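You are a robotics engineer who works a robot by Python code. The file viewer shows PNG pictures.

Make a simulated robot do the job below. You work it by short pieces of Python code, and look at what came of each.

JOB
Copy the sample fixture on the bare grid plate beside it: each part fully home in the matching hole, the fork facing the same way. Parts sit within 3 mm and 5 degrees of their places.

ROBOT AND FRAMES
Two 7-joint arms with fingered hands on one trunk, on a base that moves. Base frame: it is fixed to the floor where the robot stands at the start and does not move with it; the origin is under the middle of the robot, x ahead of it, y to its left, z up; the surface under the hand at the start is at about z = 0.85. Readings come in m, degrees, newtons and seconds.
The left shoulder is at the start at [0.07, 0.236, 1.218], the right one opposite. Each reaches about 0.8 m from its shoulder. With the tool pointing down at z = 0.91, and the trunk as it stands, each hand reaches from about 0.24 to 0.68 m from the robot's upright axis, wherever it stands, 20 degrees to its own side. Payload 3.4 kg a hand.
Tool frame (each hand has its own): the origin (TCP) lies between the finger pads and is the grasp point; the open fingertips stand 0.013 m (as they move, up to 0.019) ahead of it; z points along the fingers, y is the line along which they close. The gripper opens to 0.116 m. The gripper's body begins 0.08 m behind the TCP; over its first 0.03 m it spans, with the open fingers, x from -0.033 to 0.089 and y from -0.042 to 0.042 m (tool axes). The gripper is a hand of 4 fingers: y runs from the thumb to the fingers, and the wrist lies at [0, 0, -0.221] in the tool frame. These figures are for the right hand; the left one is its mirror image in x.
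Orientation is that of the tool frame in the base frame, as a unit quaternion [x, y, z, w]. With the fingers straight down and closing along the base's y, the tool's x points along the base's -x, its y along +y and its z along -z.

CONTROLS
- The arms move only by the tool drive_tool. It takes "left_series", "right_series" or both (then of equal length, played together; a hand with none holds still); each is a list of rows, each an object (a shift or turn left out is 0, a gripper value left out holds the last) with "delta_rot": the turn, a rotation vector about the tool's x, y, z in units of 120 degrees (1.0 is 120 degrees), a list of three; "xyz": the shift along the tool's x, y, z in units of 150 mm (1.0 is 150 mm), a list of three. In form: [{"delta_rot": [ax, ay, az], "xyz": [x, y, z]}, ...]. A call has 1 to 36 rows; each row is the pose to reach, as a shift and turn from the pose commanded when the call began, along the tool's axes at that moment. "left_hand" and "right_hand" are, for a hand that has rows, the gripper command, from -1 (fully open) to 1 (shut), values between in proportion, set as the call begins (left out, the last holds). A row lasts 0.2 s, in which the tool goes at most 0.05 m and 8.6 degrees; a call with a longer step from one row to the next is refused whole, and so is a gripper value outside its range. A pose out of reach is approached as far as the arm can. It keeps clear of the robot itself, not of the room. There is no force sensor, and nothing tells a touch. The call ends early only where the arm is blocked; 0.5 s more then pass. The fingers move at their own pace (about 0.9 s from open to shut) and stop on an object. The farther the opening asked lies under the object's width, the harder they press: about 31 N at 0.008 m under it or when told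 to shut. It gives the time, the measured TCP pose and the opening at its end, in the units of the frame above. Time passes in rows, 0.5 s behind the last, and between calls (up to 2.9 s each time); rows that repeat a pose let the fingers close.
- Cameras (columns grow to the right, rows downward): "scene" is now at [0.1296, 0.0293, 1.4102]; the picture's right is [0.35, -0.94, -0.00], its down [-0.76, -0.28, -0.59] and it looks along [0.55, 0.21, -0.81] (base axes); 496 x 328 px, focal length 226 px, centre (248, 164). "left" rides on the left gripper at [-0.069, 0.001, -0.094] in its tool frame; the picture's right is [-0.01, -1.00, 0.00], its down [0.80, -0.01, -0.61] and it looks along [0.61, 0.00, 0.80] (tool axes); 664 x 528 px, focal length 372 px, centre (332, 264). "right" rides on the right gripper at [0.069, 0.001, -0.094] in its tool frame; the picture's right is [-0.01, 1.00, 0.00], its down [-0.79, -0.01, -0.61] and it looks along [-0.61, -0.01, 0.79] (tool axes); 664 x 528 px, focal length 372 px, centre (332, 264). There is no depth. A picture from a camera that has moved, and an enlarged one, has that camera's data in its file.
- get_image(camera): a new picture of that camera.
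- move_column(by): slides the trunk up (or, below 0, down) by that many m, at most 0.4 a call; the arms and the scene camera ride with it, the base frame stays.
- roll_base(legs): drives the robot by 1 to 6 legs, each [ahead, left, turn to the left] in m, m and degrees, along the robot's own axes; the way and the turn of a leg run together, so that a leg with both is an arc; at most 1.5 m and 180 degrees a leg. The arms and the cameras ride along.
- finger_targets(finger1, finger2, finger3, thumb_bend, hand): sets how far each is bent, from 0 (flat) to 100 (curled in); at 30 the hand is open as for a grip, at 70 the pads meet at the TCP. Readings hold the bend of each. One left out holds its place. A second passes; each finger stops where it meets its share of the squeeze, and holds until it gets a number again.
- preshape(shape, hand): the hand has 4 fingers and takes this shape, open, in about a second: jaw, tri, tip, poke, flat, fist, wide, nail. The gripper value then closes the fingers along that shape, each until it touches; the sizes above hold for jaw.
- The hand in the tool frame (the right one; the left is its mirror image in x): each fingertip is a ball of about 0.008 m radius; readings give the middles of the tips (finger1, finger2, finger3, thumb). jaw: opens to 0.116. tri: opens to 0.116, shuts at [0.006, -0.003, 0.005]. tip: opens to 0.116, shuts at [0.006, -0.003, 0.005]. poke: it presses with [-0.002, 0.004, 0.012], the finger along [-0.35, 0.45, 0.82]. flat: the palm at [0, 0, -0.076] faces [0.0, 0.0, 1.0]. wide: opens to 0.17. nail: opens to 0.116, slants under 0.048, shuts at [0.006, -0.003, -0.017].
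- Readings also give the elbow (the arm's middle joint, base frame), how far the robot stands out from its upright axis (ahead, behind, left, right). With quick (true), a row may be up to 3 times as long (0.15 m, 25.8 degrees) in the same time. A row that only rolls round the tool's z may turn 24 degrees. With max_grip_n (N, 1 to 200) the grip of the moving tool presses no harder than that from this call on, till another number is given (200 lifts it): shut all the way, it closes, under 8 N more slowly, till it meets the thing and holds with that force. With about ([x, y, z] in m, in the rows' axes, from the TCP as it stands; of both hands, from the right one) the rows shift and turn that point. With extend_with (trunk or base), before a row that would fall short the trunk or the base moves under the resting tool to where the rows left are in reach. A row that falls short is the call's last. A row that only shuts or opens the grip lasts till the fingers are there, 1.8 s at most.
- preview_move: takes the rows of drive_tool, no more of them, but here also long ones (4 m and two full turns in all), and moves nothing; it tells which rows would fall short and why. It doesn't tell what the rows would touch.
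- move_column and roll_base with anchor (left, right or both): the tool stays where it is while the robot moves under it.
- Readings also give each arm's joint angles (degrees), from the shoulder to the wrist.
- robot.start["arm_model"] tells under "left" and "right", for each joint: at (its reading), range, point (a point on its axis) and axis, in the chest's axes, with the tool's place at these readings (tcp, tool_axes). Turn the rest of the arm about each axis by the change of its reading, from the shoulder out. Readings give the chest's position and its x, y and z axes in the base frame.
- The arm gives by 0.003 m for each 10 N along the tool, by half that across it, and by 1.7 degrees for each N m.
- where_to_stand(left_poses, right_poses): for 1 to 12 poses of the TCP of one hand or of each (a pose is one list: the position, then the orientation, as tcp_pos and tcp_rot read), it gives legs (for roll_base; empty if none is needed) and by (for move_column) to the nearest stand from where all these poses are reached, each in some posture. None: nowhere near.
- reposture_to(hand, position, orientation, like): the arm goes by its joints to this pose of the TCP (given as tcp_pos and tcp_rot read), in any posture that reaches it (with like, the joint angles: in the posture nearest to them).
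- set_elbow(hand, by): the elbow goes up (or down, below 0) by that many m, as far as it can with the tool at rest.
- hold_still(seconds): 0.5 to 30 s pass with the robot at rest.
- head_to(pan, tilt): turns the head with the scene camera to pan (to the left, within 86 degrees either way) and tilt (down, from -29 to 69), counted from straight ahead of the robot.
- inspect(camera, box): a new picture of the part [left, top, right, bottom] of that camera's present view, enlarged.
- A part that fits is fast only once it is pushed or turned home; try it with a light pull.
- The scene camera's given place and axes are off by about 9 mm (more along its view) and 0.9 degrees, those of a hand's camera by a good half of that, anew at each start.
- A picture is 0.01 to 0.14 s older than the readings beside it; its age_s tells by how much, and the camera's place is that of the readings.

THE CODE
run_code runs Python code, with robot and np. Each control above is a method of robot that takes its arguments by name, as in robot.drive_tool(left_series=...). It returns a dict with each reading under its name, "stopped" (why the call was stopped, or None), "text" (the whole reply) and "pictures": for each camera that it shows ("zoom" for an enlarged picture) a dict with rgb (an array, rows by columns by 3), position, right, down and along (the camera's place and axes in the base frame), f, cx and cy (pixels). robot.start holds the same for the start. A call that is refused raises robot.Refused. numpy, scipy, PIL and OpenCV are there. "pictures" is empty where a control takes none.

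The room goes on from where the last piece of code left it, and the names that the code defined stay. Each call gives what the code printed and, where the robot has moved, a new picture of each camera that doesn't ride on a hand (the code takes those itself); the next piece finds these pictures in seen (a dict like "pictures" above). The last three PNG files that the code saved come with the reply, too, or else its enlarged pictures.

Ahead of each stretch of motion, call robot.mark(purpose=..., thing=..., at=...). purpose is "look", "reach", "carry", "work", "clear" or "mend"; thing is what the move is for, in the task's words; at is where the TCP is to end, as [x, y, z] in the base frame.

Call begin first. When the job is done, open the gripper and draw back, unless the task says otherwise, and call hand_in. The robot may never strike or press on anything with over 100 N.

Request:
begin()

```text
The code runs in /workdir/runs/start0.
time: 0.0
left_tcp_pos: [0.3868, 0.2787, 1.1682]
left_tcp_rot: [-0.001, 1.0, 0.0, -0.001]
left_width: 0.1158
left_shape: jaw
left_bend: [30.0, 30.0, 30.0, 30.0]
left_fingertips: [[-0.0191, 0.0658, 0.0052], [0.0185, 0.0665, 0.0051], [0.0187, -0.0662, 0.0048], [-0.0189, -0.0659, 0.0054]]
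left_joint angles: [101.0, 66.7, -69.7, 114.7, 107.9, -115.2, 142.9]
left_elbow: [0.1977, 0.476, 1.2551]
right_tcp_pos: [0.4826, -0.0982, 1.095]
right_tcp_rot: [-0.001, 1.0, 0.0, -0.001]
right_width: 0.1161
right_shape: jaw
right_bend: [30.0, 30.0, 30.0, 30.0]
right_fingertips: [[0.019, 0.0657, 0.0048], [-0.019, 0.0652, 0.0048], [-0.0188, -0.0662, 0.0055], [0.0189, -0.0657, 0.0049]]
right_joint angles: [81.1, 25.5, -61.0, 91.9, -98.1, 115.1, 152.6]
right_elbow: [0.3264, -0.3297, 1.189]
trunk travel left (down, up): [-0.725, 0.215]
robot x, y, heading: [0.0008, -0.0018, 0.4]
stands out: [0.53, 0.263, 0.548, 0.404]
chest position: [0.0028, 0.0008, 1.218]
chest axes: [[1.0, 0.0, -0.0028], [0.0, 1.0, -0.0008], [0.0028, 0.0008, 1.0]]
head pan, tilt: [20.4, 53.9]
at 0 s; pictures: scene
```

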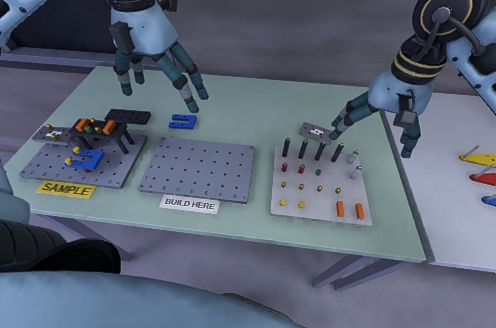

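```python
import numpy as np, cv2
from PIL import Image
print(robot.start.keys())
print(robot.start['arm_model'])
def save(p,name,scale=1):
    im=Image.fromarray(p['rgb'])
    if scale!=1: im=im.resize((int(im.width*scale),int(im.height*scale)),Image.LANCZOS)
    im.save(name)
r=robot.inspect(camera='scene',box=[10,95,160,205]); p=r['pictures']['zoom']; print(p['rgb'].shape,{k:v for k,v in p.items() if k!='rgb'}); save(p,'a.png'); zA=p
r=robot.inspect(camera='scene',box=[125,100,275,220]); p=r['pictures']['zoom']; save(p,'b.png'); zB=p
r=robot.inspect(camera='scene',box=[250,110,400,235]); p=r['pictures']['zoom']; save(p,'c.png'); zC=p
```

```text
dict_keys(['stopped', 'text', 'time', 'left_tcp_pos', 'left_tcp_rot', 'left_width', 'left_shape', 'left_bend', 'left_fingertips', 'left_joint angles', 'left_elbow', 'right_tcp_pos', 'right_tcp_rot', 'right_width', 'right_shape', 'right_bend', 'right_fingertips', 'right_joint angles', 'right_elbow', 'trunk travel left (down, up)', 'robot x, y, heading', 'stands out', 'chest position', 'chest axes', 'head pan, tilt', 'pictures', 'arm_model'])
{'left': {'at': [101.03, 66.7, -69.75, 114.68, 107.92, -115.21, 142.85], 'range': [[-66.0, 170.0], [-23.0, 147.0], [-147.0, 147.0], [2.0, 144.0], [-164.0, 164.0], [-115.0, 115.0], [-172.0, 172.0]], 'point': [[0.0666, 0.1683, 0.0004], [0.0666, 0.2352, 0.0005], [0.0985, 0.3105, 0.0068], [0.195, 0.4757, 0.0362], [0.2674, 0.4252, 0.0858], [0.3799, 0.2764, 0.1741], [0.3802, 0.2764, 0.1191]], 'axis': [[0.0, -1.0, -0.0008], [-0.194, -0.0008, 0.981], [-0.388, -0.9184, -0.0774], [0.4939, -0.1362, -0.8588], [-0.5451, 0.721, -0.4278], [-0.7965, -0.6046, -0.0039], [-0.0044, -0.0006, 1.0]], 'slides': [False, False, False, False, False, False, False], 'tcp': [0.3809, 0.2765, -0.0473], 'tool_axes': [[-1.0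, -0.0009, -0.0044], [-0.0009, 1.0, 0.0006], [0.0044, 0.0006, -1.0]]}, 'right': {'at': [81.09, 25.45, -60.97, 91.95, -98.07, 115.15, 152.6], 'range': [[-66.0, 170.0], [-23.0, 147.0], [-147.0, 147.0], [2.0, 144.0], [-164.0, 164.0], [-115.0, 115.0], [-172.0, 172.0]], 'point': [[0.0666, -0.1701, 0.0001], [0.0666, -0.237, 0.0001], [0.1399, -0.2723, -0.0112], [0.3235, -0.3319, -0.0254], [0.3898, -0.2654, 0.0126], [0.4753, -0.0996, 0.1008], [0.4756, -0.0996, 0.0458]], 'axis': [[0.0, -1.0, -0.0008], [-0.1521, 0.0008, -0.9884], [0.8924, -0.4296, -0.1377], [-0.0731, -0.4388, 0.8956], [0.4146, 0.8033, 0.4274], [-0.8878, 0.4602, -0.0037], [0.0046, 0.0007, -1.0]], 'slides': [False, False, False, False, False, False, False], 'tcp': [0.4763, -0.0995, -0.1206], 'tool_axes': [[-1.0, 0.0001, -0.0046], [0.0001, 1.0, 0.0007], [0.0046, 0.0007, -1.0]]}}
(328, 496, 3) {'position': array([0.1296, 0.0293, 1.4102]), 'right': array([ 3.493e-01, -9.370e-01, -2.000e-04]), 'down': array([-0.7586, -0.2827, -0.587 ]), 'along': array([ 0.55  ,  0.2053, -0.8096]), 'f': 673.2, 'cx': 734.0, 'cy': 205.7, 'age_s': 0.045}
at 0 s; pictures: a.png, b.png, c.png
```

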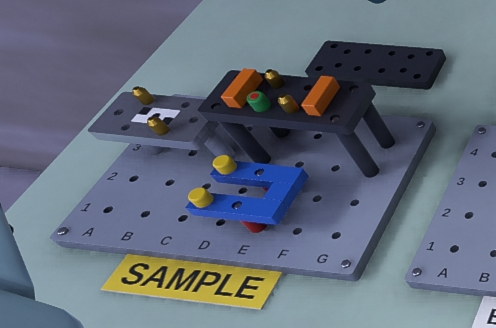

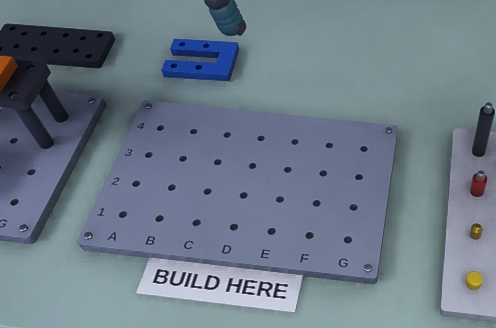

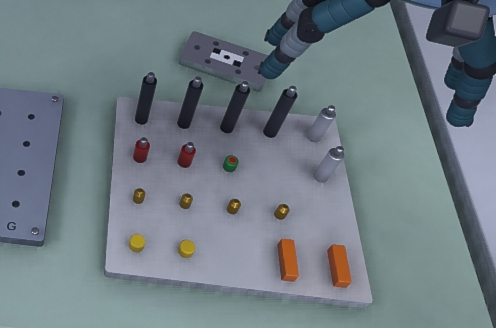

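```python
r=robot.inspect(camera='scene',box=[25,108,135,181]); zA2=r['pictures']['zoom']; save(zA2,'a.png',2)
r=robot.get_image(camera='left'); L0=r['pictures']['left']; save(L0,'b.png',1.5); print({k:v for k,v in L0.items() if k!='rgb'})
r=robot.get_image(camera='right'); R0=r['pictures']['right']; save(R0,'c.png',1.5);print({k:v for k,v in R0.items() if k!='rgb'})
```

```text
{'position': array([0.4573, 0.2775, 1.262 ]), 'right': array([ 0.0102, -1.    ,  0.0012]), 'down': array([-0.7941, -0.0074,  0.6078]), 'along': array([-0.6077, -0.0072, -0.7941]), 'f': 371.7, 'cx': 332.0, 'cy': 264.0, 'age_s': 0.02}
{'position': array([ 0.4137, -0.0961,  1.1906]), 'right': array([ 0.0077,  1.    , -0.0013]), 'down': array([ 0.7954, -0.0054,  0.606 ]), 'along': array([ 0.606 , -0.0057, -0.7955]), 'f': 371.7, 'cx': 332.0, 'cy': 264.0, 'age_s': 0.031}
at 0 s; pictures: a.png, b.png, c.png
```

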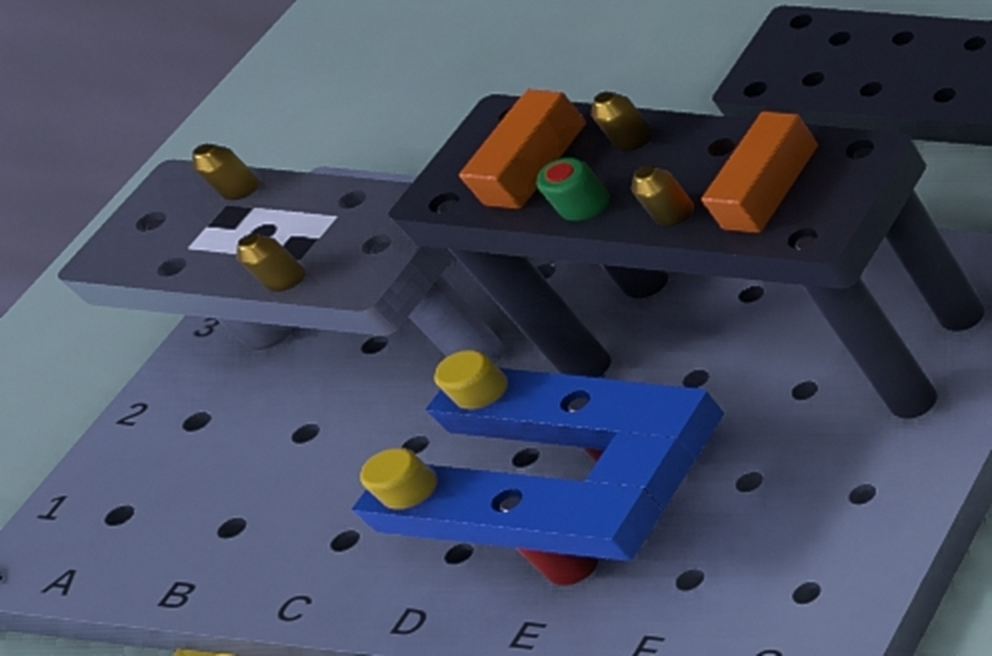

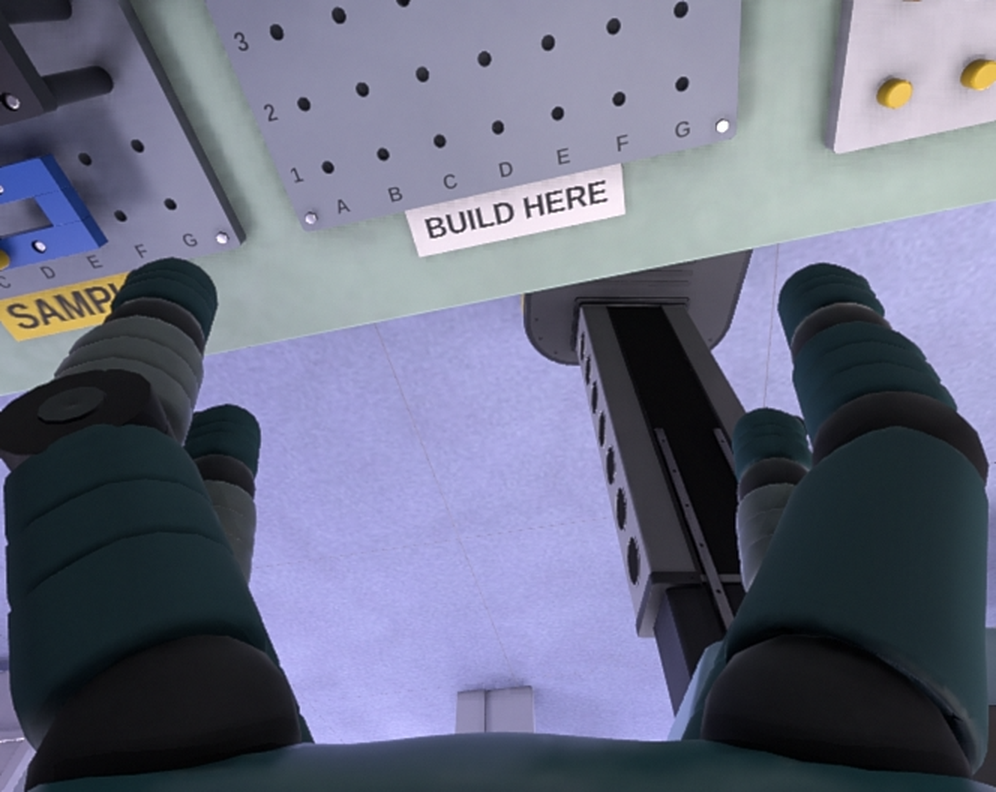

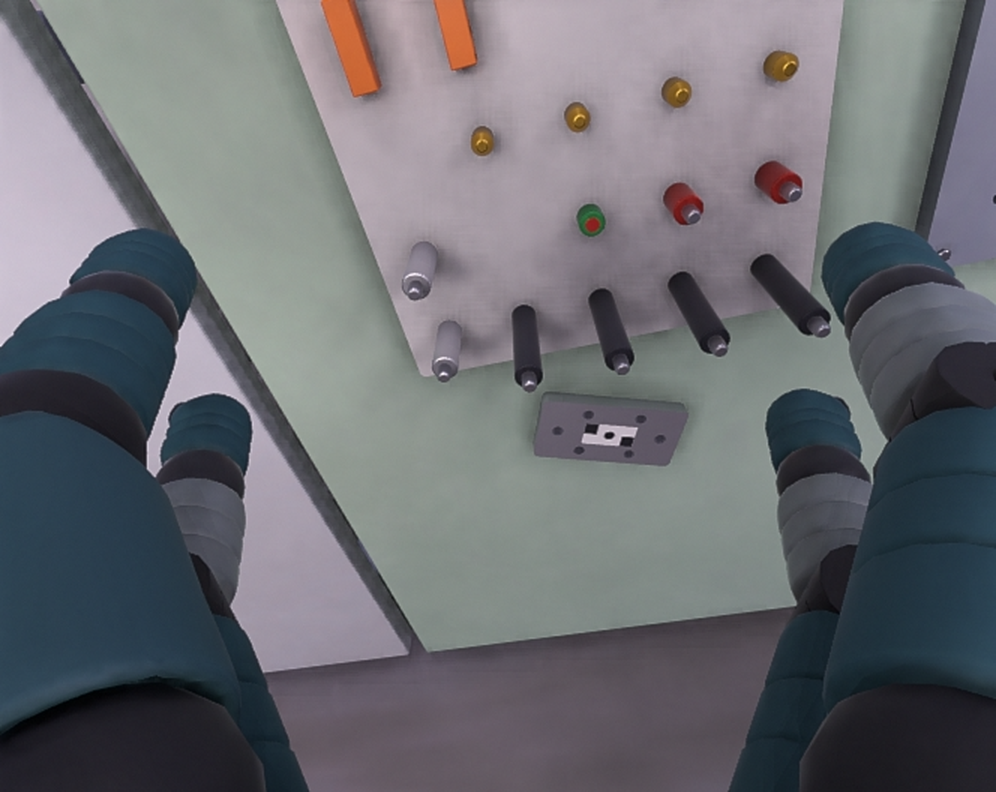

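```python
def zoom(cam,box):
    r=robot.inspect(camera=cam,box=[int(b) for b in box]); return r['pictures']['zoom']
z1=zoom('scene',[62,105,145,160]); print(z1['f'],z1['cx'],z1['cy'],z1['rgb'].shape); save(z1,'a.png',2)
z2=zoom('scene',[20,115,103,170]); save(z2,'b.png',2)
z3=zoom('scene',[100,95,205,140]); save(z3,'c.png',2); print(z3['f'],z3['cx'],z3['cy'],z3['rgb'].shape)
```

```text
1346.4 1109.7 351.9 (328, 496, 3)
1066.5 699.1 383.7 (328, 496, 3)
at 0 s; pictures: a.png, b.png, c.png
```

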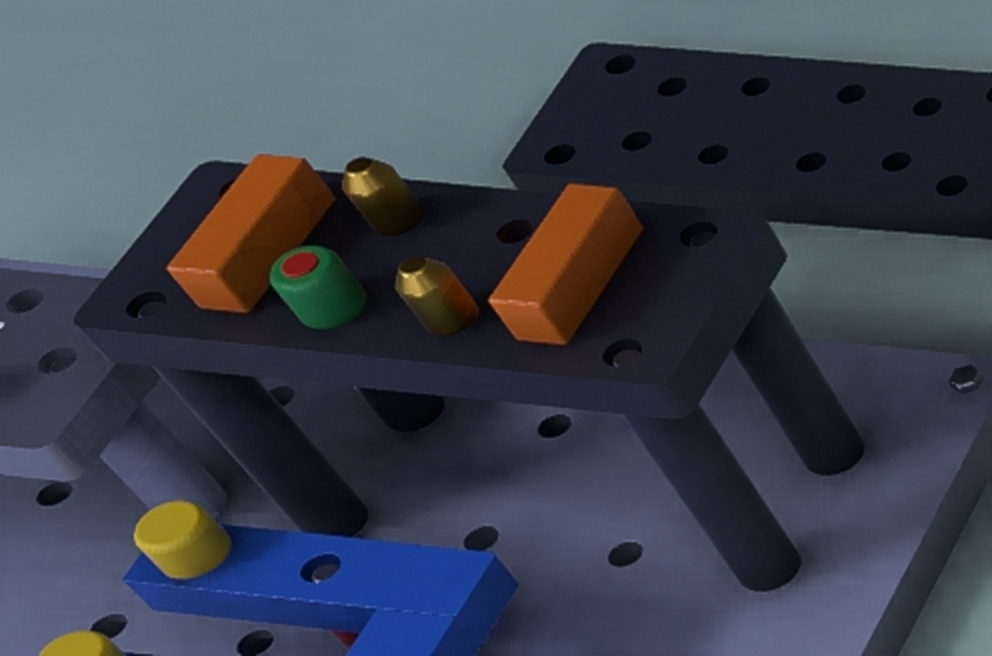

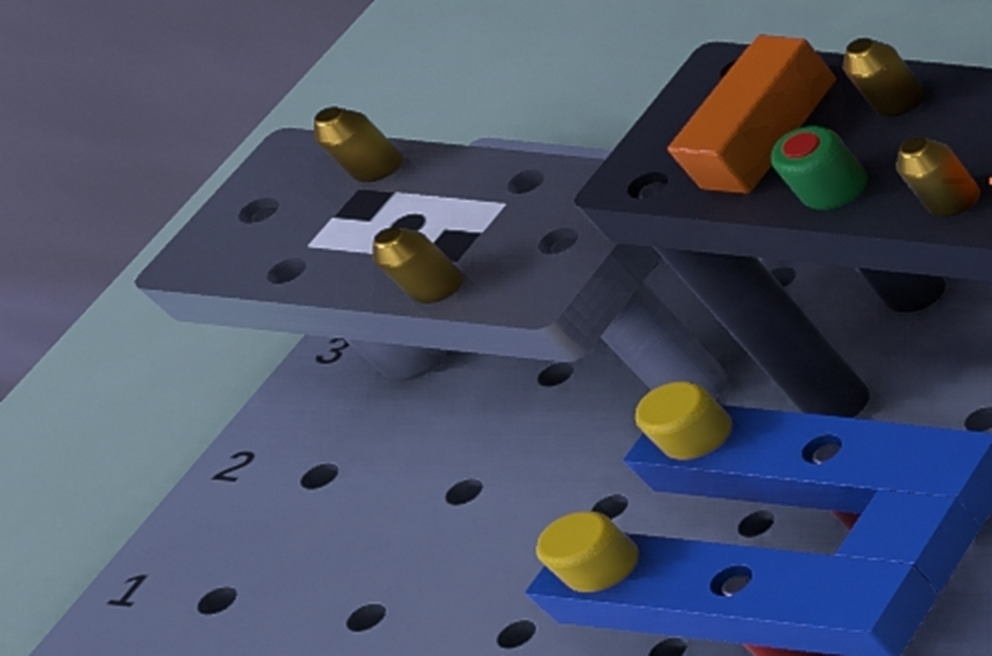

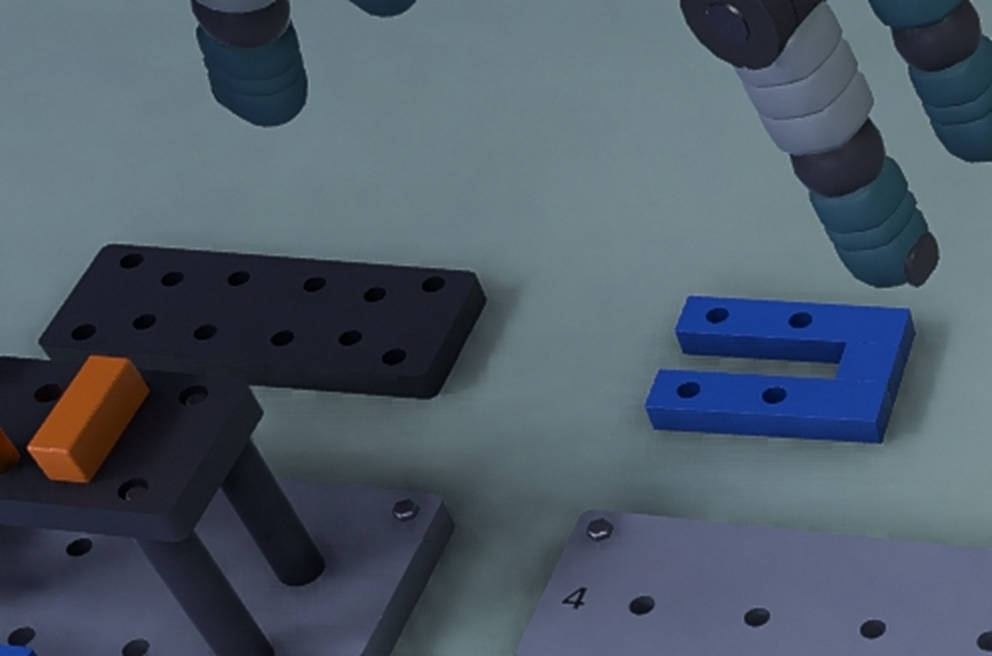

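```python
lib = r'''
import numpy as np, cv2, pickle
from PIL import Image, ImageDraw
from scipy.spatial.transform import Rotation as Rot
from scipy.optimize import least_squares
np.set_printoptions(precision=4,suppress=True,linewidth=150)
def save(p,name,scale=1):
    a=p['rgb'] if isinstance(p,dict) else p
    im=Image.fromarray(a)
    if scale!=1: im=im.resize((int(im.width*scale),int(im.height*scale)),Image.LANCZOS)
    im.save(name)
def zoom(cam,box):
    r=robot.inspect(camera=cam,box=[int(round(b)) for b in box]); return r['pictures']['zoom']
def camR(p):
    M=np.array([p['right'],p['down'],p['along']],float).T
    U,S,Vt=np.linalg.svd(M); return U@Vt
def ray(p,u,v):
    d=camR(p)@np.array([(u-p['cx'])/p['f'],(v-p['cy'])/p['f'],1.0]); return d/np.linalg.norm(d)
def onz(p,u,v,z):
    d=ray(p,u,v); o=np.array(p['position']); return o+d*(z-o[2])/d[2]
def proj(p,X):
    c=(np.asarray(X,float)-np.array(p['position']))@camR(p)
    return np.stack([p['cx']+p['f']*c[...,0]/c[...,2],p['cy']+p['f']*c[...,1]/c[...,2]],-1)
def mosaic(cam,box,k=4):
    "sharp picture of box (full-view px) at k times, stitched from enlargements"
    W,H,f0=(496,328,None) if cam=='scene' else (664,528,None)
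    base=robot.get_image(camera=cam)['pictures'][cam]
    f0,cx0,cy0=base['f'],base['cx'],base['cy']
    l,t,r,b=box
    ow,oh=int((r-l)*k),int((b-t)*k)
    out=np.zeros((oh,ow,3),np.uint8)
    P=dict(base); P['f']=f0*k; P['cx']=(cx0-l)*k; P['cy']=(cy0-t)*k
    tw,th=int(W/k),int(H/k)
    xs=list(range(int(l),int(r),tw-4)); ys=list(range(int(t),int(b),th-4))
    for y in ys:
        for x in xs:
            x0=min(x,W-tw); y0=min(y,H-th)
            z=zoom(cam,[x0,y0,x0+tw,y0+th])
            s=P['f']/z['f']
            M=np.array([[s,0,P['cx']-s*z['cx']+0.5*s-0.5],[0,s,P['cy']-s*z['cy']+0.5*s-0.5]])
            w=cv2.warpAffine(z['rgb'],M,(ow,oh),flags=cv2.INTER_LINEAR)
            m=np.zeros(z['rgb'].shape[:2],np.uint8); m[2:-2,2:-2]=255
            m=cv2.warpAffine(m,M,(ow,oh),flags=cv2.INTER_NEAREST)>0
            out[m]=w[m]
    P['rgb']=out
    return P
'''
open('lib.py','w').write(lib); exec(lib)
import time
t=time.time()
S0=mosaic('scene',[10,90,390,235],5); print(time.time()-t)
save(S0,'a.png')
print(seen.keys() if 'seen' in globals() else None)
print(robot.start['pictures']['scene']['f'])
```

```text
7.423755407333374
dict_keys(['scene'])
225.8
at 0 s; pictures: a.png
```

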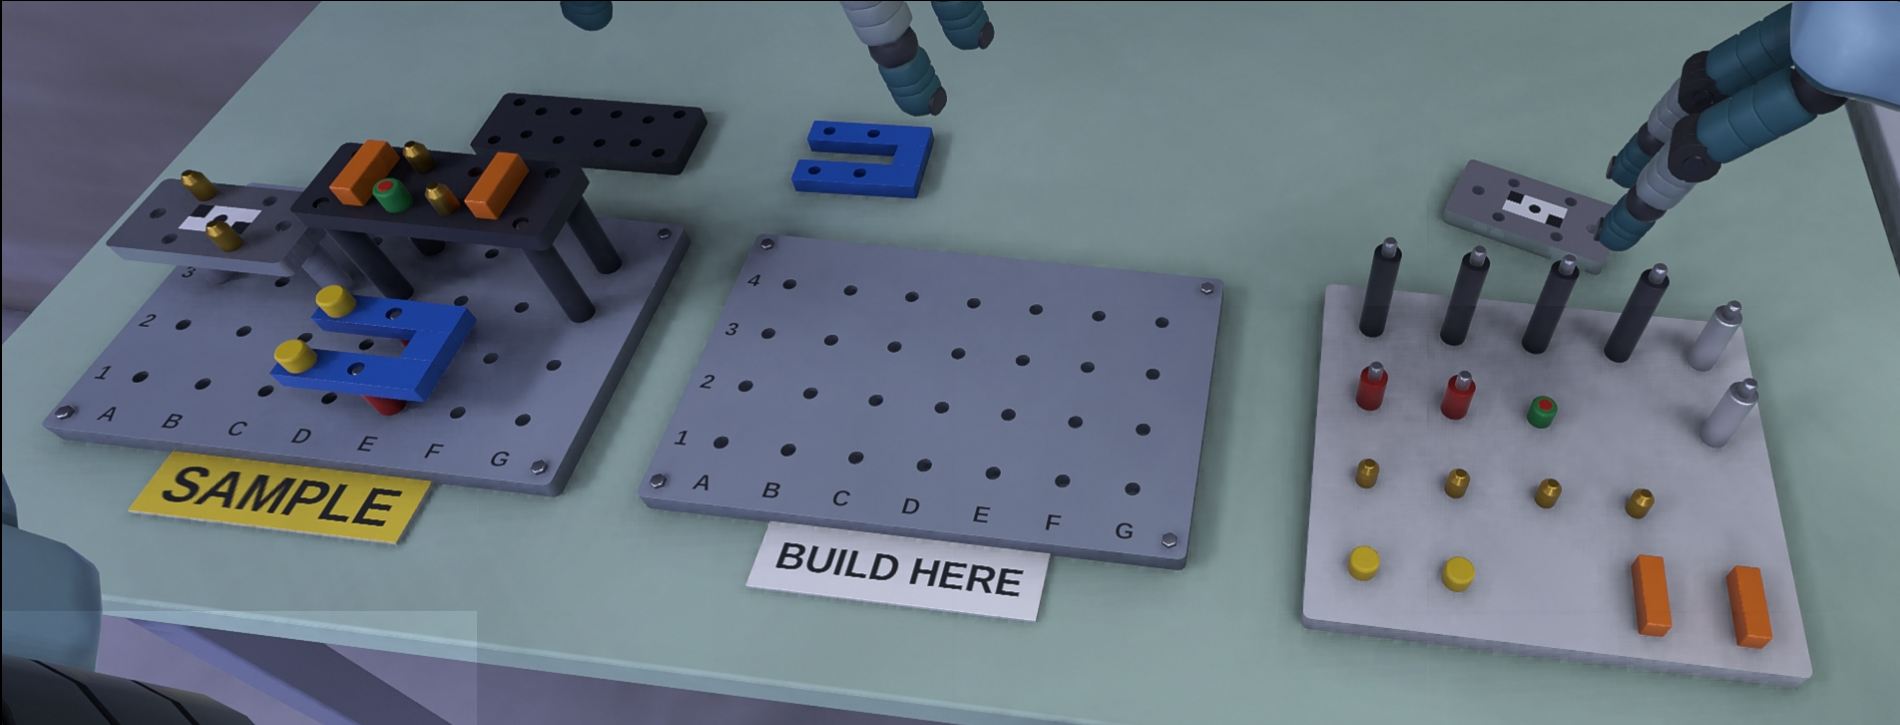

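```python
lib2 = r'''
def blob(P,u,v,r=14,dark=True,frac=0.5):
    "centre of the dark blob near u,v (continuous px coords); returns centre, ellipse"
    g=P['rgb'].astype(float).mean(2)
    u0,v0=int(u),int(v)
    x0,y0=max(u0-r,0),max(v0-r,0)
    w=g[y0:v0+r+1,x0:u0+r+1]
    w=cv2.GaussianBlur(w,(0,0),0.7)
    if not dark: w=255-w
    ring=np.concatenate([w[0],w[-1],w[:,0],w[:,-1]]); bg=np.median(ring)
    th=bg-(bg-np.percentile(w,4))*frac
    m=(w<th).astype(np.uint8)
    n,lab,st,ce=cv2.connectedComponentsWithStats(m)
    best=None
    for i in range(1,n):
        if st[i,4]<8: continue
        d=np.hypot(ce[i,0]+x0-u,ce[i,1]+y0-v)-np.sqrt(st[i,4])*0.5
        if best is None or d<best[0]: best=(d,i)
    if best is None: return None
    mm=(lab==best[1]).astype(np.uint8)
    cs,_=cv2.findContours(mm,cv2.RETR_EXTERNAL,cv2.CHAIN_APPROX_NONE)
    h=cv2.convexHull(cs[0]); mm=np.zeros_like(mm); cv2.fillConvexPoly(mm,h,1)
    ys,xs=np.nonzero(mm)
    C=np.cov(np.array([xs,ys])); ev=np.sqrt(np.linalg.eigvalsh(C))*4
    return np.array([xs.mean()+x0+0.5,ys.mean()+y0+0.5,ev[1],ev[0]])
'''
open('lib.py','a').write(lib2); exec(lib2)
H=cv2.getPerspectiveTransform(np.float32([[0,0],[6,0],[0,3],[6,3]]),np.float32([[721,442],[1132,489],[790,284],[1162,322]]))
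S0h={}
for i in range(7):
    for j in range(4):
        q=H@[i,j,1]; b=blob(S0,q[0]/q[2],q[1]/q[2],16); S0h[(i,j)]=b
for k in [(0,0),(6,0),(0,3),(6,3),(3,1)]: print(k,S0h[k],onz(S0,*S0h[k][:2],0.862))
L1=mosaic('left',[0,0,664,200],3); save(L1,'b.png')
R1=mosaic('right',[170,0,664,330],3); save(R1,'c.png')
```

```text
(0, 0) [721.0827 442.8165  15.5546  11.4618] [0.3599 0.4021 0.862 ]
(6, 0) [1132.5519  489.       15.6818   12.5682] [0.4141 0.1697 0.862 ]
(0, 3) [789.6089 284.4307  13.7473   9.4416] [0.4761 0.4299 0.862 ]
(6, 3) [1162.0294  322.7773   13.9643   10.9443] [0.5298 0.1971 0.862 ]
(3, 1) [941.9538 407.7     14.7076  11.341 ] [0.4257 0.2949 0.862 ]
at 0 s; pictures: b.png, c.png
```

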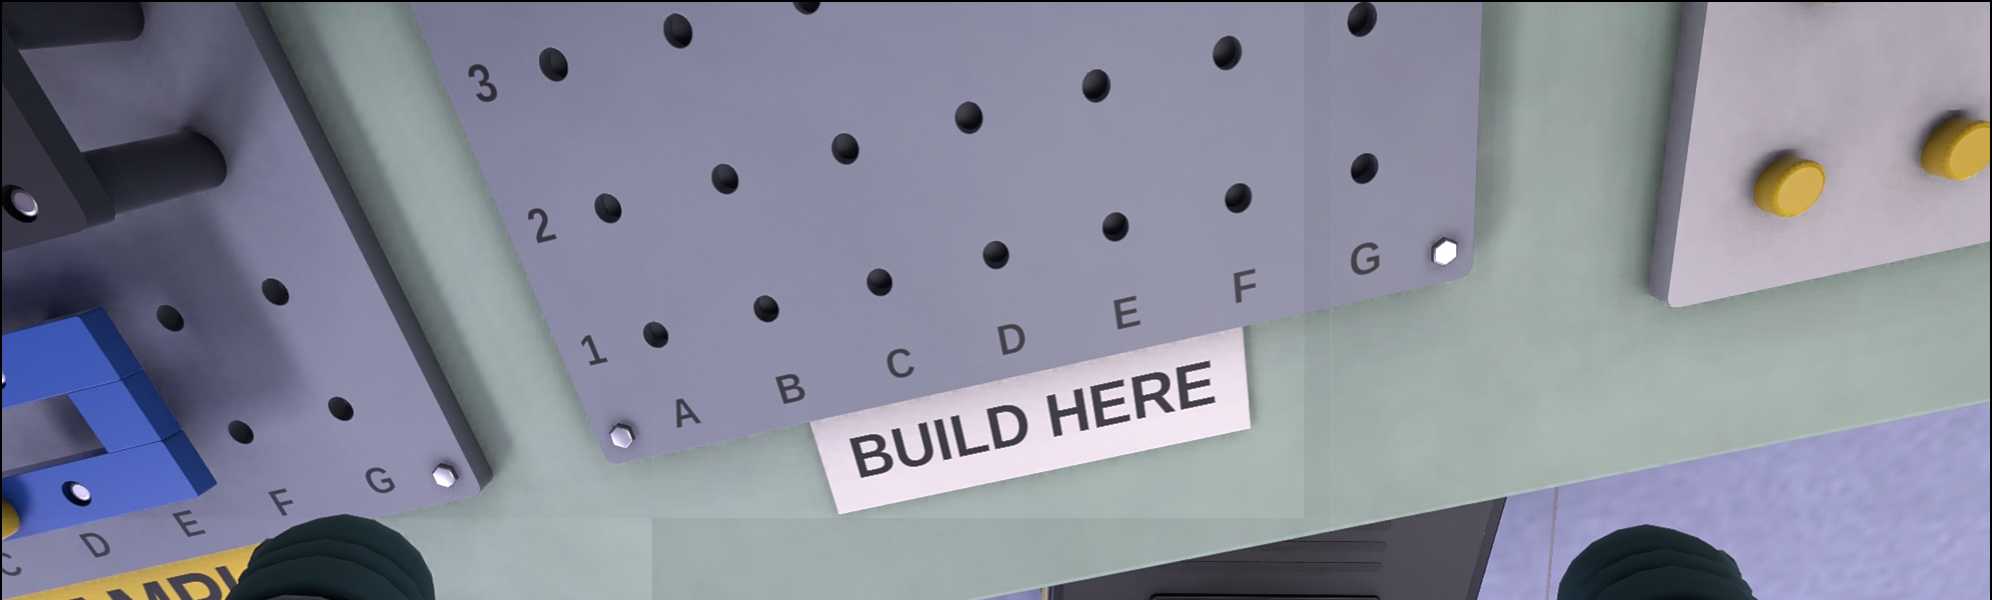

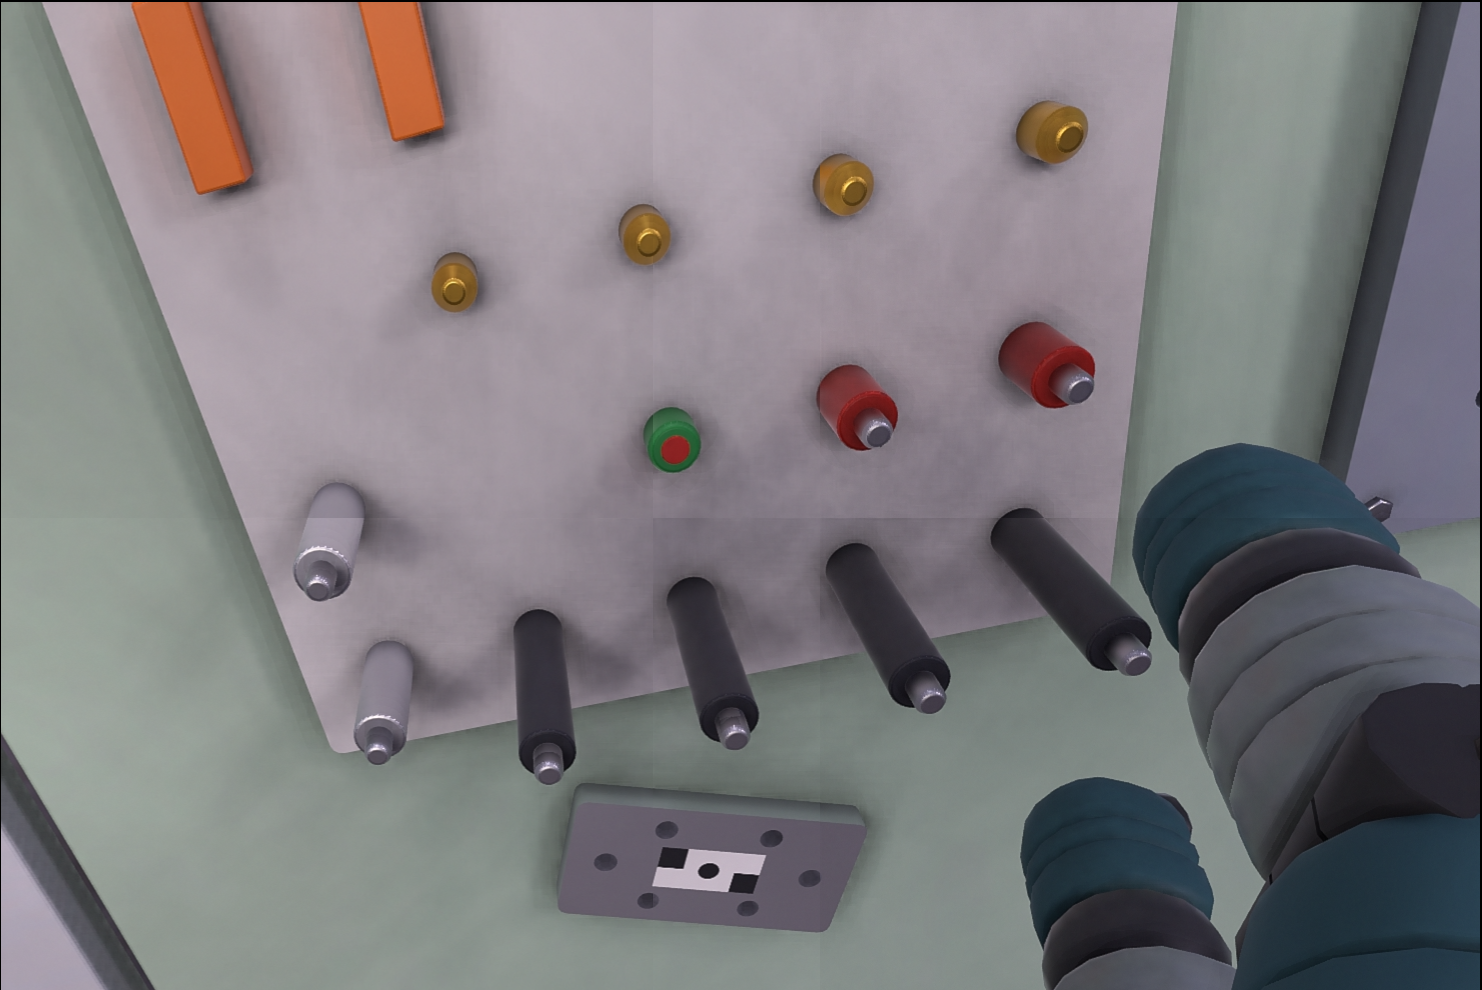

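```python
def pnp(P,X,uv):
    def mk(x):
        Q=dict(P); R=Rot.from_rotvec(x[3:]).as_matrix()@camR(P)
        Q['position']=np.array(P['position'])+x[:3]; Q['right'],Q['down'],Q['along']=R.T; return Q
    s=least_squares(lambda x:(proj(mk(x),X)-uv).ravel(),np.zeros(6))
    return mk(s.x),s.x,np.sqrt(np.mean(s.fun**2))
def gridpt(g,i,j,z=0,pitch=0.04):
    x,y,zz,a=g; c,s=np.cos(a),np.sin(a)
    return np.array([x+pitch*(i*s+j*c),y+pitch*(-i*c+j*s),zz+z])
keys=list(S0h)
def fitgrid(P,hs,g0):
    keys=list(hs)
    s=least_squares(lambda g:(proj(P,np.array([gridpt(g,*k) for k in keys]))-np.array([hs[k][:2] for k in keys])).ravel(),g0)
    return s.x,np.sqrt(np.mean(s.fun**2))
gS,e=fitgrid(S0,S0h,[0.36,0.402,0.862,0.23]); print(gS,np.degrees(gS[3]),e)
Lp={(0,0):(655,334),(1,0):(766,308),(2,0):(879,282),(3,0):(995,254),(4,0):(1115,226),(5,0):(1238,197),(6,0):(1364,167),(0,1):(608,208),(1,1):(725,178),(2,1):(845,148),(3,1):(969,117),(4,1):(1096,85),(5,1):(1227,52),(0,2):(553,64),(1,2):(678,30)}
L1h={k:blob(L1,*v,26,frac=0.3) for k,v in Lp.items()}
gL,e=fitgrid(L1,L1h,[0.36,0.402,0.862,0.23]); print(gL,np.degrees(gL[3]),e)
S0c,x,e=pnp(S0,np.array([gridpt(gL,*k) for k in keys]),np.array([S0h[k][:2] for k in keys])); print(x,np.degrees(x[3:]),e)
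L1c,x,e=pnp(L1,np.array([gridpt(gL,*k) for k in L1h]),np.array([L1h[k][:2] for k in L1h])); print(x,np.degrees(x[3:]),e)
def togrid(g,X):
    x,y,zz,a=g; c,s=np.cos(a),np.sin(a); d=np.asarray(X)-[x,y,zz]
    return np.array([d[0]*s-d[1]*c,d[0]*c+d[1]*s,d[2]])
for n,uv in dict(sA1=(140,377),sB1=(203,384),sG1=(523,420),sG2=(554,365),sA2=(183,325),sF3=(521,307)).items():
    b=blob(S0,*uv,16); print(n,togrid(gL,onz(S0c,*b[:2],gL[2]))*1000)
```

```text
[0.3611 0.4043 0.8587 0.2299] 13.169549026753398 0.29039030188007237
[0.3475 0.3932 0.8598 0.222 ] 12.718980717415787 0.26303201109765545
[-0.0188 -0.0042  0.0038 -0.008  -0.0012 -0.0113] [-0.4563 -0.071  -0.6486] 0.08578886199063798
[-0.0065  0.0007  0.001  -0.0017 -0.016   0.0002] [-0.0973 -0.9175  0.0138] 0.06206881267736177
sA1 [-359.7555   -0.0461    0.    ]
sB1 [-319.6937    0.0023    0.    ]
sG1 [-120.06      0.0761    0.    ]
sG2 [-120.072    39.9598    0.    ]
sA2 [-359.7296   40.0983    0.    ]
sF3 [-159.8093   79.904     0.    ]
at 0 s; pictures: none, as the robot has not moved
```

```python
def zc(z):
    Q=dict(z); 
    for k in ['position','right','down','along']: Q[k]=S0c[k]
    return Q
def above(P,uv,X):
    s=least_squares(lambda h:proj(P,X+[0,0,h[0]])-np.array(uv),[0.03]); return s.x[0]*1000,s.fun
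z1c,z2c,z3c=zc(z1),zc(z2),zc(z3)
sg=lambda i,j,z=0: gridpt(gL,i-9,j,z)
print('black G3',above(z1c,(622/2,353/2),sg(6,2)))
print('black G4',above(z1c,(699/2,234/2),sg(6,3)))
print('black D3',above(z1c,(147/2,305/2),sg(3,2)))
print('gray A3',above(z2c,(258/2,210/2),sg(0,2)))
print('gray C3',above(z2c,(558/2,240/2),sg(2,2)))
print('fork E1',above(z2c,(731/2,580/2),sg(4,0)))
print('fork E2',above(z2c,(822/2,449/2),sg(4,1)))
def sm(P,u,v,h): return togrid(gL,onz(P,u,v,gL[2]+h/1000))*1000+[360,0,0]
for n,uv in dict(D3=(333,512),G3=(769,567),G4=(833,452),D4=(412,410)).items(): print(n,sm(z1c,uv[0]/2,uv[1]/2,0))
# loose black plate: assume top about same as the base plate
for uv in [(131,261),(172,279),(238,278),(314,285),(374,294),(433,285),(84,332),(144,322),(205,332),(282,338),(349,338),(394,357)]:
    print(uv,togrid(gL,onz(z3c,uv[0]/2,uv[1]/2,gL[2]))*1000)
print('fork')
for uv in [(717,316),(800,320),(688,390),(774,395),(688,296),(910,309),(880,420),(646,405),(658,369),(677,329),(846,342),(835,379)]:
    print(uv,togrid(gL,onz(z3c,uv[0]/2,uv[1]/2,gL[2]))*1000)
```

```text
black G3 (np.float64(82.30840028563857), array([-0.1895,  0.1298]))
black G4 (np.float64(82.33685371348788), array([-0.5975,  0.3701]))
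black D3 (np.float64(82.11167082567718), array([-0.5666,  0.4951]))
gray A3 (np.float64(57.33328616742148), array([-0.4953,  0.5206]))
gray C3 (np.float64(57.445790591858454), array([-0.7267,  0.6788]))
fork E1 (np.float64(37.25953149355718), array([-0.4603,  0.4639]))
fork E2 (np.float64(37.09480722428166), array([-0.4232,  0.3811]))
D3 [116.6847  83.9569   0.    ]
G3 [239.1695  81.048    0.    ]
G4 [238.9355 121.2637   0.    ]
D4 [118.8284 120.8733   0.    ]
(131, 261) [-250.837   261.7176    0.    ]
(172, 279) [-230.6615  254.0833    0.    ]
(238, 278) [-206.0889  257.9235    0.    ]
(314, 285) [-175.8319  257.9709    0.    ]
(374, 294) [-151.2704  256.1532    0.    ]
(433, 285) [-131.1093  263.9211    0.    ]
(84, 332) [-249.7211  222.0204    0.    ]
(144, 322) [-230.1579  230.0927    0.    ]
(205, 332) [-205.191   227.9287    0.    ]
(282, 338) [-175.4467  228.6075    0.    ]
(349, 338) [-150.8038  231.876     0.    ]
(394, 357) [-130.2263  224.3533    0.    ]
fork
(717, 316) [-18.8374 261.4638   0.    ]
(800, 320) [ 12.7249 263.4413   0.    ]
(688, 390) [-17.1687 221.8592   0.    ]
(774, 395) [ 14.7199 223.4667   0.    ]
(688, 296) [-33.1377 270.735    0.    ]
(910, 309) [ 52.1508 274.785    0.    ]
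(880, 420) [ 56.4319 216.077    0.    ]
(646, 405) [-29.8341 212.3909   0.    ]
(658, 369) [-31.5765 231.0184   0.    ]
(677, 329) [-31.4716 252.6206   0.    ]
(846, 342) [ 33.1185 254.0941   0.    ]
(835, 379) [ 34.479  234.4677   0.    ]
at 0 s; pictures: none, as the robot has not moved
```

```python
print('black plate feats (rel. centre 180,100)')
for n,uv in dict(empty=(514,231),brassFarBase=(395,215),brassNearBase=(450,314),greenBase=(333,306)).items(): print(n,sm(z1c,uv[0]/2,uv[1]/2,82)-[180,100,0])
print('tops')
for n,uv,ab in [('brassFar',(357,164),(-15,15)),('brassNear',(412,264),(15,-15)),('green',(299,264),(-15,-15))]:
    print(n,above(z1c,(uv[0]/2,uv[1]/2),sg((180+ab[0])/40,(100+ab[1])/40)))
for h in (94,96,98):
  print('orange',h,[ (sm(z1c,u/2,v/2,h)-[180,100,0])[:2].round(1) for u,v in [(569,184),(617,187),(540,305),(489,301),(256,154),(302,157),(217,272),(168,268)]])
print('orange base',[ (sm(z1c,u/2,v/2,82)-[180,100,0])[:2].round(1) for u,v in [(643,227),(564,343),(516,340),(247,311),(200,307),(335,199)]])
print('gray')
for uv in [(525,181),(286,270),(409,222),(375,163),(434,284)]: print(sm(z2c,uv[0]/2,uv[1]/2,57)-[40,80,0])
print('gray corners',[ (sm(z2c,u/2,v/2,57)-[40,80,0])[:2].round(1) for u,v in [(132,287),(275,127),(552,330)]])
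print('black corners',[ (sm(z1c,u/2,v/2,82)-[180,100,0])[:2].round(1) for u,v in [(70,325),(205,159),(666,380),(762,205)]])
print('yellow',above(z2c,(572/2,537/2),sg((160-32)/40,0)),above(z2c,(668/2,405/2),sg((160-32)/40,1)))
t1=zoom('scene',[268,132,351,187]); save(t1,'a.png',2)
t2=zoom('scene',[268,175,351,230]); save(t2,'b.png',2)
t3=zoom('scene',[295,115,378,170]); save(t3,'c.png',2)
```

```text
black plate feats (rel. centre 180,100)
empty [14.5306 15.6482 82.    ]
brassFarBase [-17.169   17.0951  82.    ]
brassNearBase [ 13.158  -12.9263  82.    ]
greenBase [-15.8747 -14.0779  82.    ]
tops
brassFar (np.float64(100.92487118640805), array([-0.2417,  0.1786]))
brassNear (np.float64(100.73784324151181), array([-0.5321,  0.3978]))
green (np.float64(97.02069983539819), array([-0.1286,  0.1022]))
orange 94 [array([31.8, 21.8]), array([43.8, 22.3]), array([ 44.5, -17.6]), array([ 32.1, -17.9]), array([-48.9,  21.7]), array([-37.2,  22.2]), array([-36. , -17.3]), array([-48.1, -17.6])]
orange 96 [array([33.8, 19.9]), array([45.7, 20.4]), array([ 46.5, -19.3]), array([ 34.1, -19.6]), array([-46.5,  19.9]), array([-34.9,  20.3]), array([-33.7, -19. ]), array([-45.8, -19.3])]
orange 98 [array([35.8, 18. ]), array([47.7, 18.5]), array([ 48.4, -21. ]), array([ 36.1, -21.3]), array([-44.2,  18. ]), array([-32.6,  18.4]), array([-31.4, -20.7]), array([-43.5, -21. ])]
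orange base [array([45.2, 21.1]), array([ 44.7, -18.4]), array([ 32.9, -18.9]), array([-35.3, -18.3]), array([-47.1, -18.5]), array([-34.7,  20.5])]
gray
[19.4397 18.672  57.    ]
[-20.4845 -17.2107  57.    ]
[-0.6715  1.7089 57.    ]
[-21.845  19.623  57.   ]
[ 18.2144 -16.8019  57.    ]
gray corners [array([-54. , -27.3]), array([-55.2,  28.2]), array([ 55.5, -27. ])]
black corners [array([-74.4, -28.1]), array([-74.4,  29.7]), array([ 74. , -26.5]), array([70.7, 32.3])]
yellow (np.float64(48.70517206187423), array([-0.3494,  0.3724])) (np.float64(49.081009884895636), array([-0.1348,  0.1286]))
at 0 s; pictures: a.png, b.png, c.png
```

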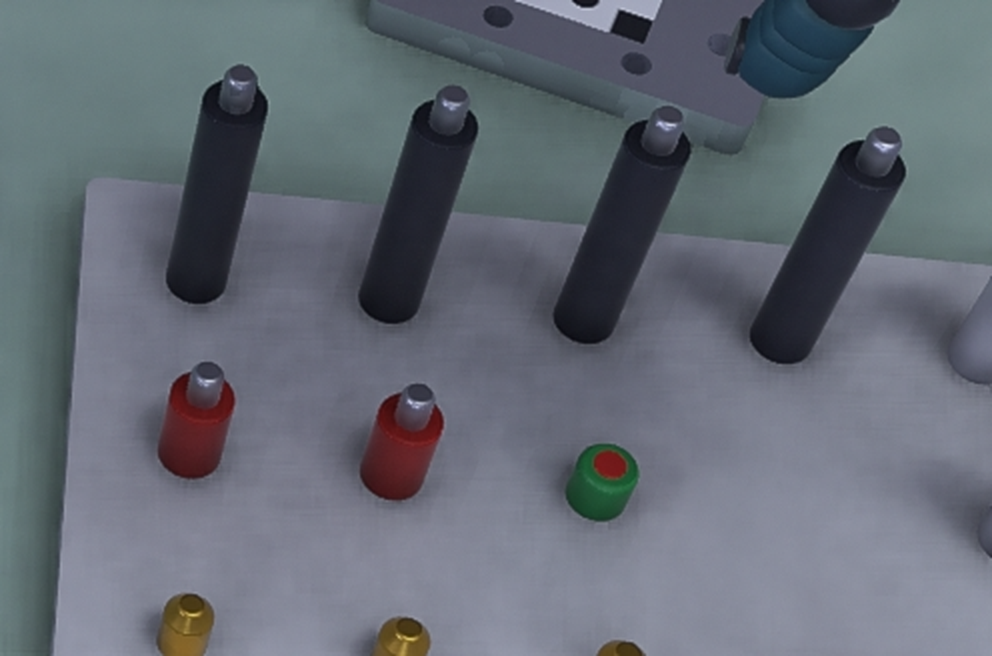

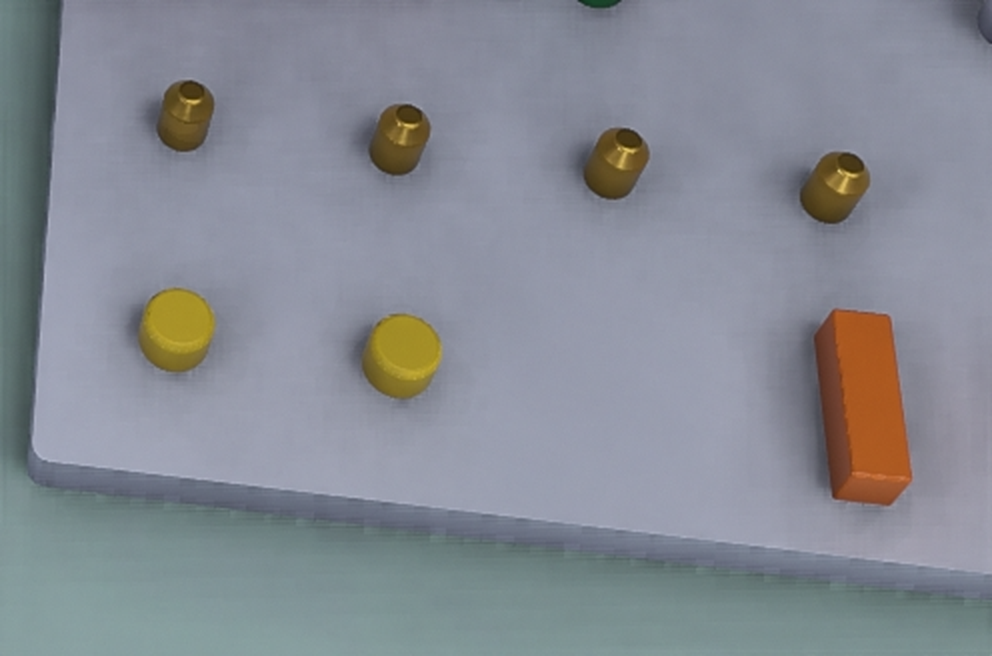

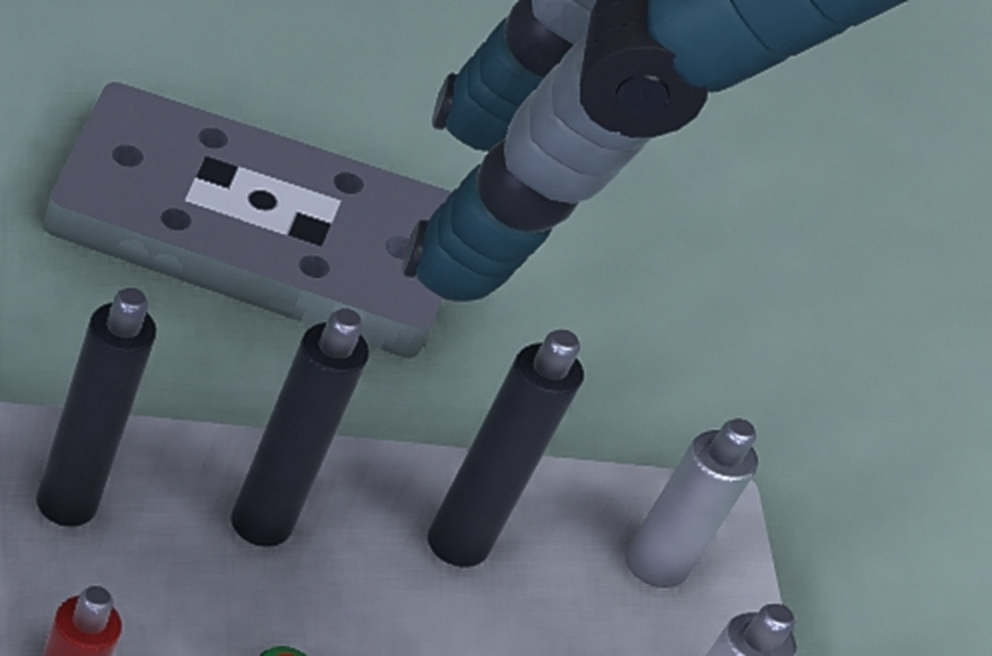

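```python
t1c,t2c,t3c=zc(t1),zc(t2),zc(t3)
def gm(P,u,v,h): return togrid(gL,onz(P,u,v,gL[2]+h/1000))*1000
for n,P,uv,h in [('k1',t1c,(240,75),80),('k2',t1c,(452,95),80),('k3',t1c,(667,116),80),('k4',t1c,(884,137),80),('s1',t3c,(739,429),55),('s2',t3c,(776,615),55),('r1',t1c,(207,371),35),('r2',t1c,(419,393),35),('g',t1c,(610,464),15),
  ('b1',t2c,(192,91),19),('b2',t2c,(408,114),19),('b3',t2c,(628,138),19),('b4',t2c,(850,163),19),('y1',t2c,(179,318),12),('y2',t2c,(406,343),12)]:
    print(n,gm(P,uv[0]/2,uv[1]/2,h))
print('bases')
for n,P,uv in [('k1',t1c,(197,278)),('k2',t1c,(390,297)),('k3',t1c,(585,317)),('k4',t1c,(781,337)),('r1',t1c,(190,450)),('g',t1c,(598,493))]: print(n,gm(P,uv[0]/2,uv[1]/2,0))
print('o1',[gm(t2c,u/2,v/2,14)[:2] for u,v in [(834,310),(891,315),(911,479),(851,473)]])
print('o2',[gm(S0c,u,v,14)[:2] for u,v in [(1735,567),(1760,569),(1772,629),(1745,627)]])
print('gray',[gm(t3c,u/2,v/2,0)[:2] for u,v in [(128,156),(213,138),(176,218),(348,182),(314,266),(262,199)]])
print('tray corners',[gm(S0c,u,v,0)[:2] for u,v in [(1326,285),(1303,618),(1811,674),(1741,321)]])
print('plate corners',[gm(S0c,u,v,0)[:2] for u,v in [(758,234),(638,496),(1187,560),(1224,279)]])
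print('table edge',[gm(S0c,u,v,-12)[:2] for u,v in [(105,595),(700,672),(1100,722),(320,3),(5,343)]])
# widths
print('post dia',np.linalg.norm(gm(t1c,167/2,277/2,0)-gm(t1c,227/2,281/2,0)),'peg',np.linalg.norm(gm(t1c,223/2,80/2,78)-gm(t1c,257/2,83/2,78)))
print('yellow dia',np.linalg.norm(gm(t2c,141/2,322/2,8)-gm(t2c,215/2,330/2,8)),'brass',np.linalg.norm(gm(t2c,160/2,112/2,10)-gm(t2c,213/2,116/2,10)),'green',np.linalg.norm(gm(t1c,571/2,475/2,10)-gm(t1c,637/2,481/2,10)))
print('hole dia',[ S0h[k][2]/S0['f']*((gridpt(gL,*k)-S0c['position'])@S0c['along'])*1000 for k in [(6,0),(5,0),(6,1)]])
```

```text
k1 [369.6463 132.2824  80.    ]
k2 [419.4784 132.4249  80.    ]
k3 [469.4911 132.3404  80.    ]
k4 [519.4442 132.3176  80.    ]
s1 [569.5377 132.3391  55.    ]
s2 [569.305   77.2574  55.    ]
r1 [369.6657  77.7423  35.    ]
r2 [419.903   77.7413  35.    ]
g [469.8854  77.3227  15.    ]
b1 [369.9592  22.2142  19.    ]
b2 [419.6196  22.3893  19.    ]
b3 [469.673   22.4117  19.    ]
b4 [519.6236  22.2255  19.    ]
y1 [369.7019 -32.7214  12.    ]
y2 [419.6973 -32.4477  12.    ]
bases
k1 [370.474  133.9239   0.    ]
k2 [420.583  134.1202   0.    ]
k3 [470.7377 134.0514   0.    ]
k4 [520.6721 134.0165   0.    ]
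r1 [370.3378  78.9307   0.    ]
g [470.9447  78.9724   0.    ]
o1 [array([513.883 , -13.2851]), array([526.3359, -12.9237]), array([525.9131, -51.8634]), array([513.3197, -52.0989])]
o2 [array([563.2733, -13.996 ]), array([576.1862, -13.5051]), array([576.5436, -47.1266]), array([563.0434, -47.7616])]
gray [array([439.2955, 262.4962]), array([463.9373, 273.0734]), array([452.1533, 239.5678]), array([501.5251, 260.2626]), array([489.7294, 226.0562]), array([476.7187, 250.2529])]
tray corners [array([340.0436, 164.0739]), array([340.1898, -65.1491]), array([599.0081, -62.7408]), array([600.4908, 168.37  ])]
plate corners [array([-34.9546, 159.3817]), array([-32.9983, -39.6733]), array([275.8294, -39.7402]), array([274.6242, 160.5981])]
table edge [array([-298.2222, -128.0977]), array([  33.4574, -128.986 ]), array([ 242.8238, -128.6631]), array([-475.1286,  364.9897]), array([-474.3158,   20.2063])]
post dia 15.641530562517374 peg 8.049969712591734
yellow dia 16.47290845598714 brass 12.378360665072886 green 15.902661528630471
hole dia [np.float64(8.82253094973518), np.float64(8.760271479687885), np.float64(8.540876282861737)]
at 0 s; pictures: none, as the robot has not moved
```

```python
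for n,uv,z in [('base rear L',(530,350),0.25),('base rear R',(735,330),0.25),('col foot L',(580,303),0.3),('col foot R',(688,303),0.3)]:
    print(n,onz(L0,uv[0]/1.5,uv[1]/1.5,z))
print('robot in grid',togrid(gL,[0,0,0])*1000)
def G(u,v,h=0,g=None): return gridpt(gL if g is None else g,u/40,v/40,h/1000)
def Rdown(yaw): return Rot.from_euler('z',yaw,degrees=True)*Rot.from_quat([0,1,0,0])
yaw0=np.degrees(gL[3])
def pose(p,yaw): return list(map(float,p))+list(map(float,Rdown(yaw).as_quat()))
rp=[pose(G(*a),yaw0) for a in [(570,132,120),(370,-32,10),(570,-32,10),(0,80,40),(0,80,120),(160,0,20),(476,250,0),(476,250,120),(240,120,150)]]
lp=[pose(G(*a),yaw0) for a in [(-190,243,0),(-190,243,140),(10,243,0),(10,243,100),(160,20,30),(180,100,130)]]
print(robot.where_to_stand(right_poses=rp,left_poses=lp))
print(robot.where_to_stand(right_poses=rp))
print(robot.where_to_stand(left_poses=lp))
r=robot.get_image(camera='scene'); save(r['pictures']['scene'],'a.png',2)
save(mosaic('left',[300,120,664,528],2),'b.png')
```

```text
base rear L [-0.192   0.2008  0.25  ]
base rear R [-0.1383 -0.2268  0.25  ]
col foot L [-0.0518  0.1131  0.3   ]
col foot R [-0.0498 -0.0951  0.3   ]
robot in grid [ 307.0304 -425.5547 -859.803 ]
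{'stopped': None, 'text': 'legs: [[0.225, 0.3, 0.0]]\nby: 0.1', 'legs': [[0.225, 0.3, 0.0]], 'by': 0.1, 'pictures': {}}
{'stopped': None, 'text': 'legs: [[0.225, 0.3, 0.0]]\nby: 0.1', 'legs': [[0.225, 0.3, 0.0]], 'by': 0.1, 'pictures': {}}
{'stopped': None, 'text': 'legs: [[0.15, 0.15, 0.0]]\nby: 0.0', 'legs': [[0.15, 0.15, 0.0]], 'by': 0.0, 'pictures': {}}
at 0 s; pictures: scene, a.png, b.png
```

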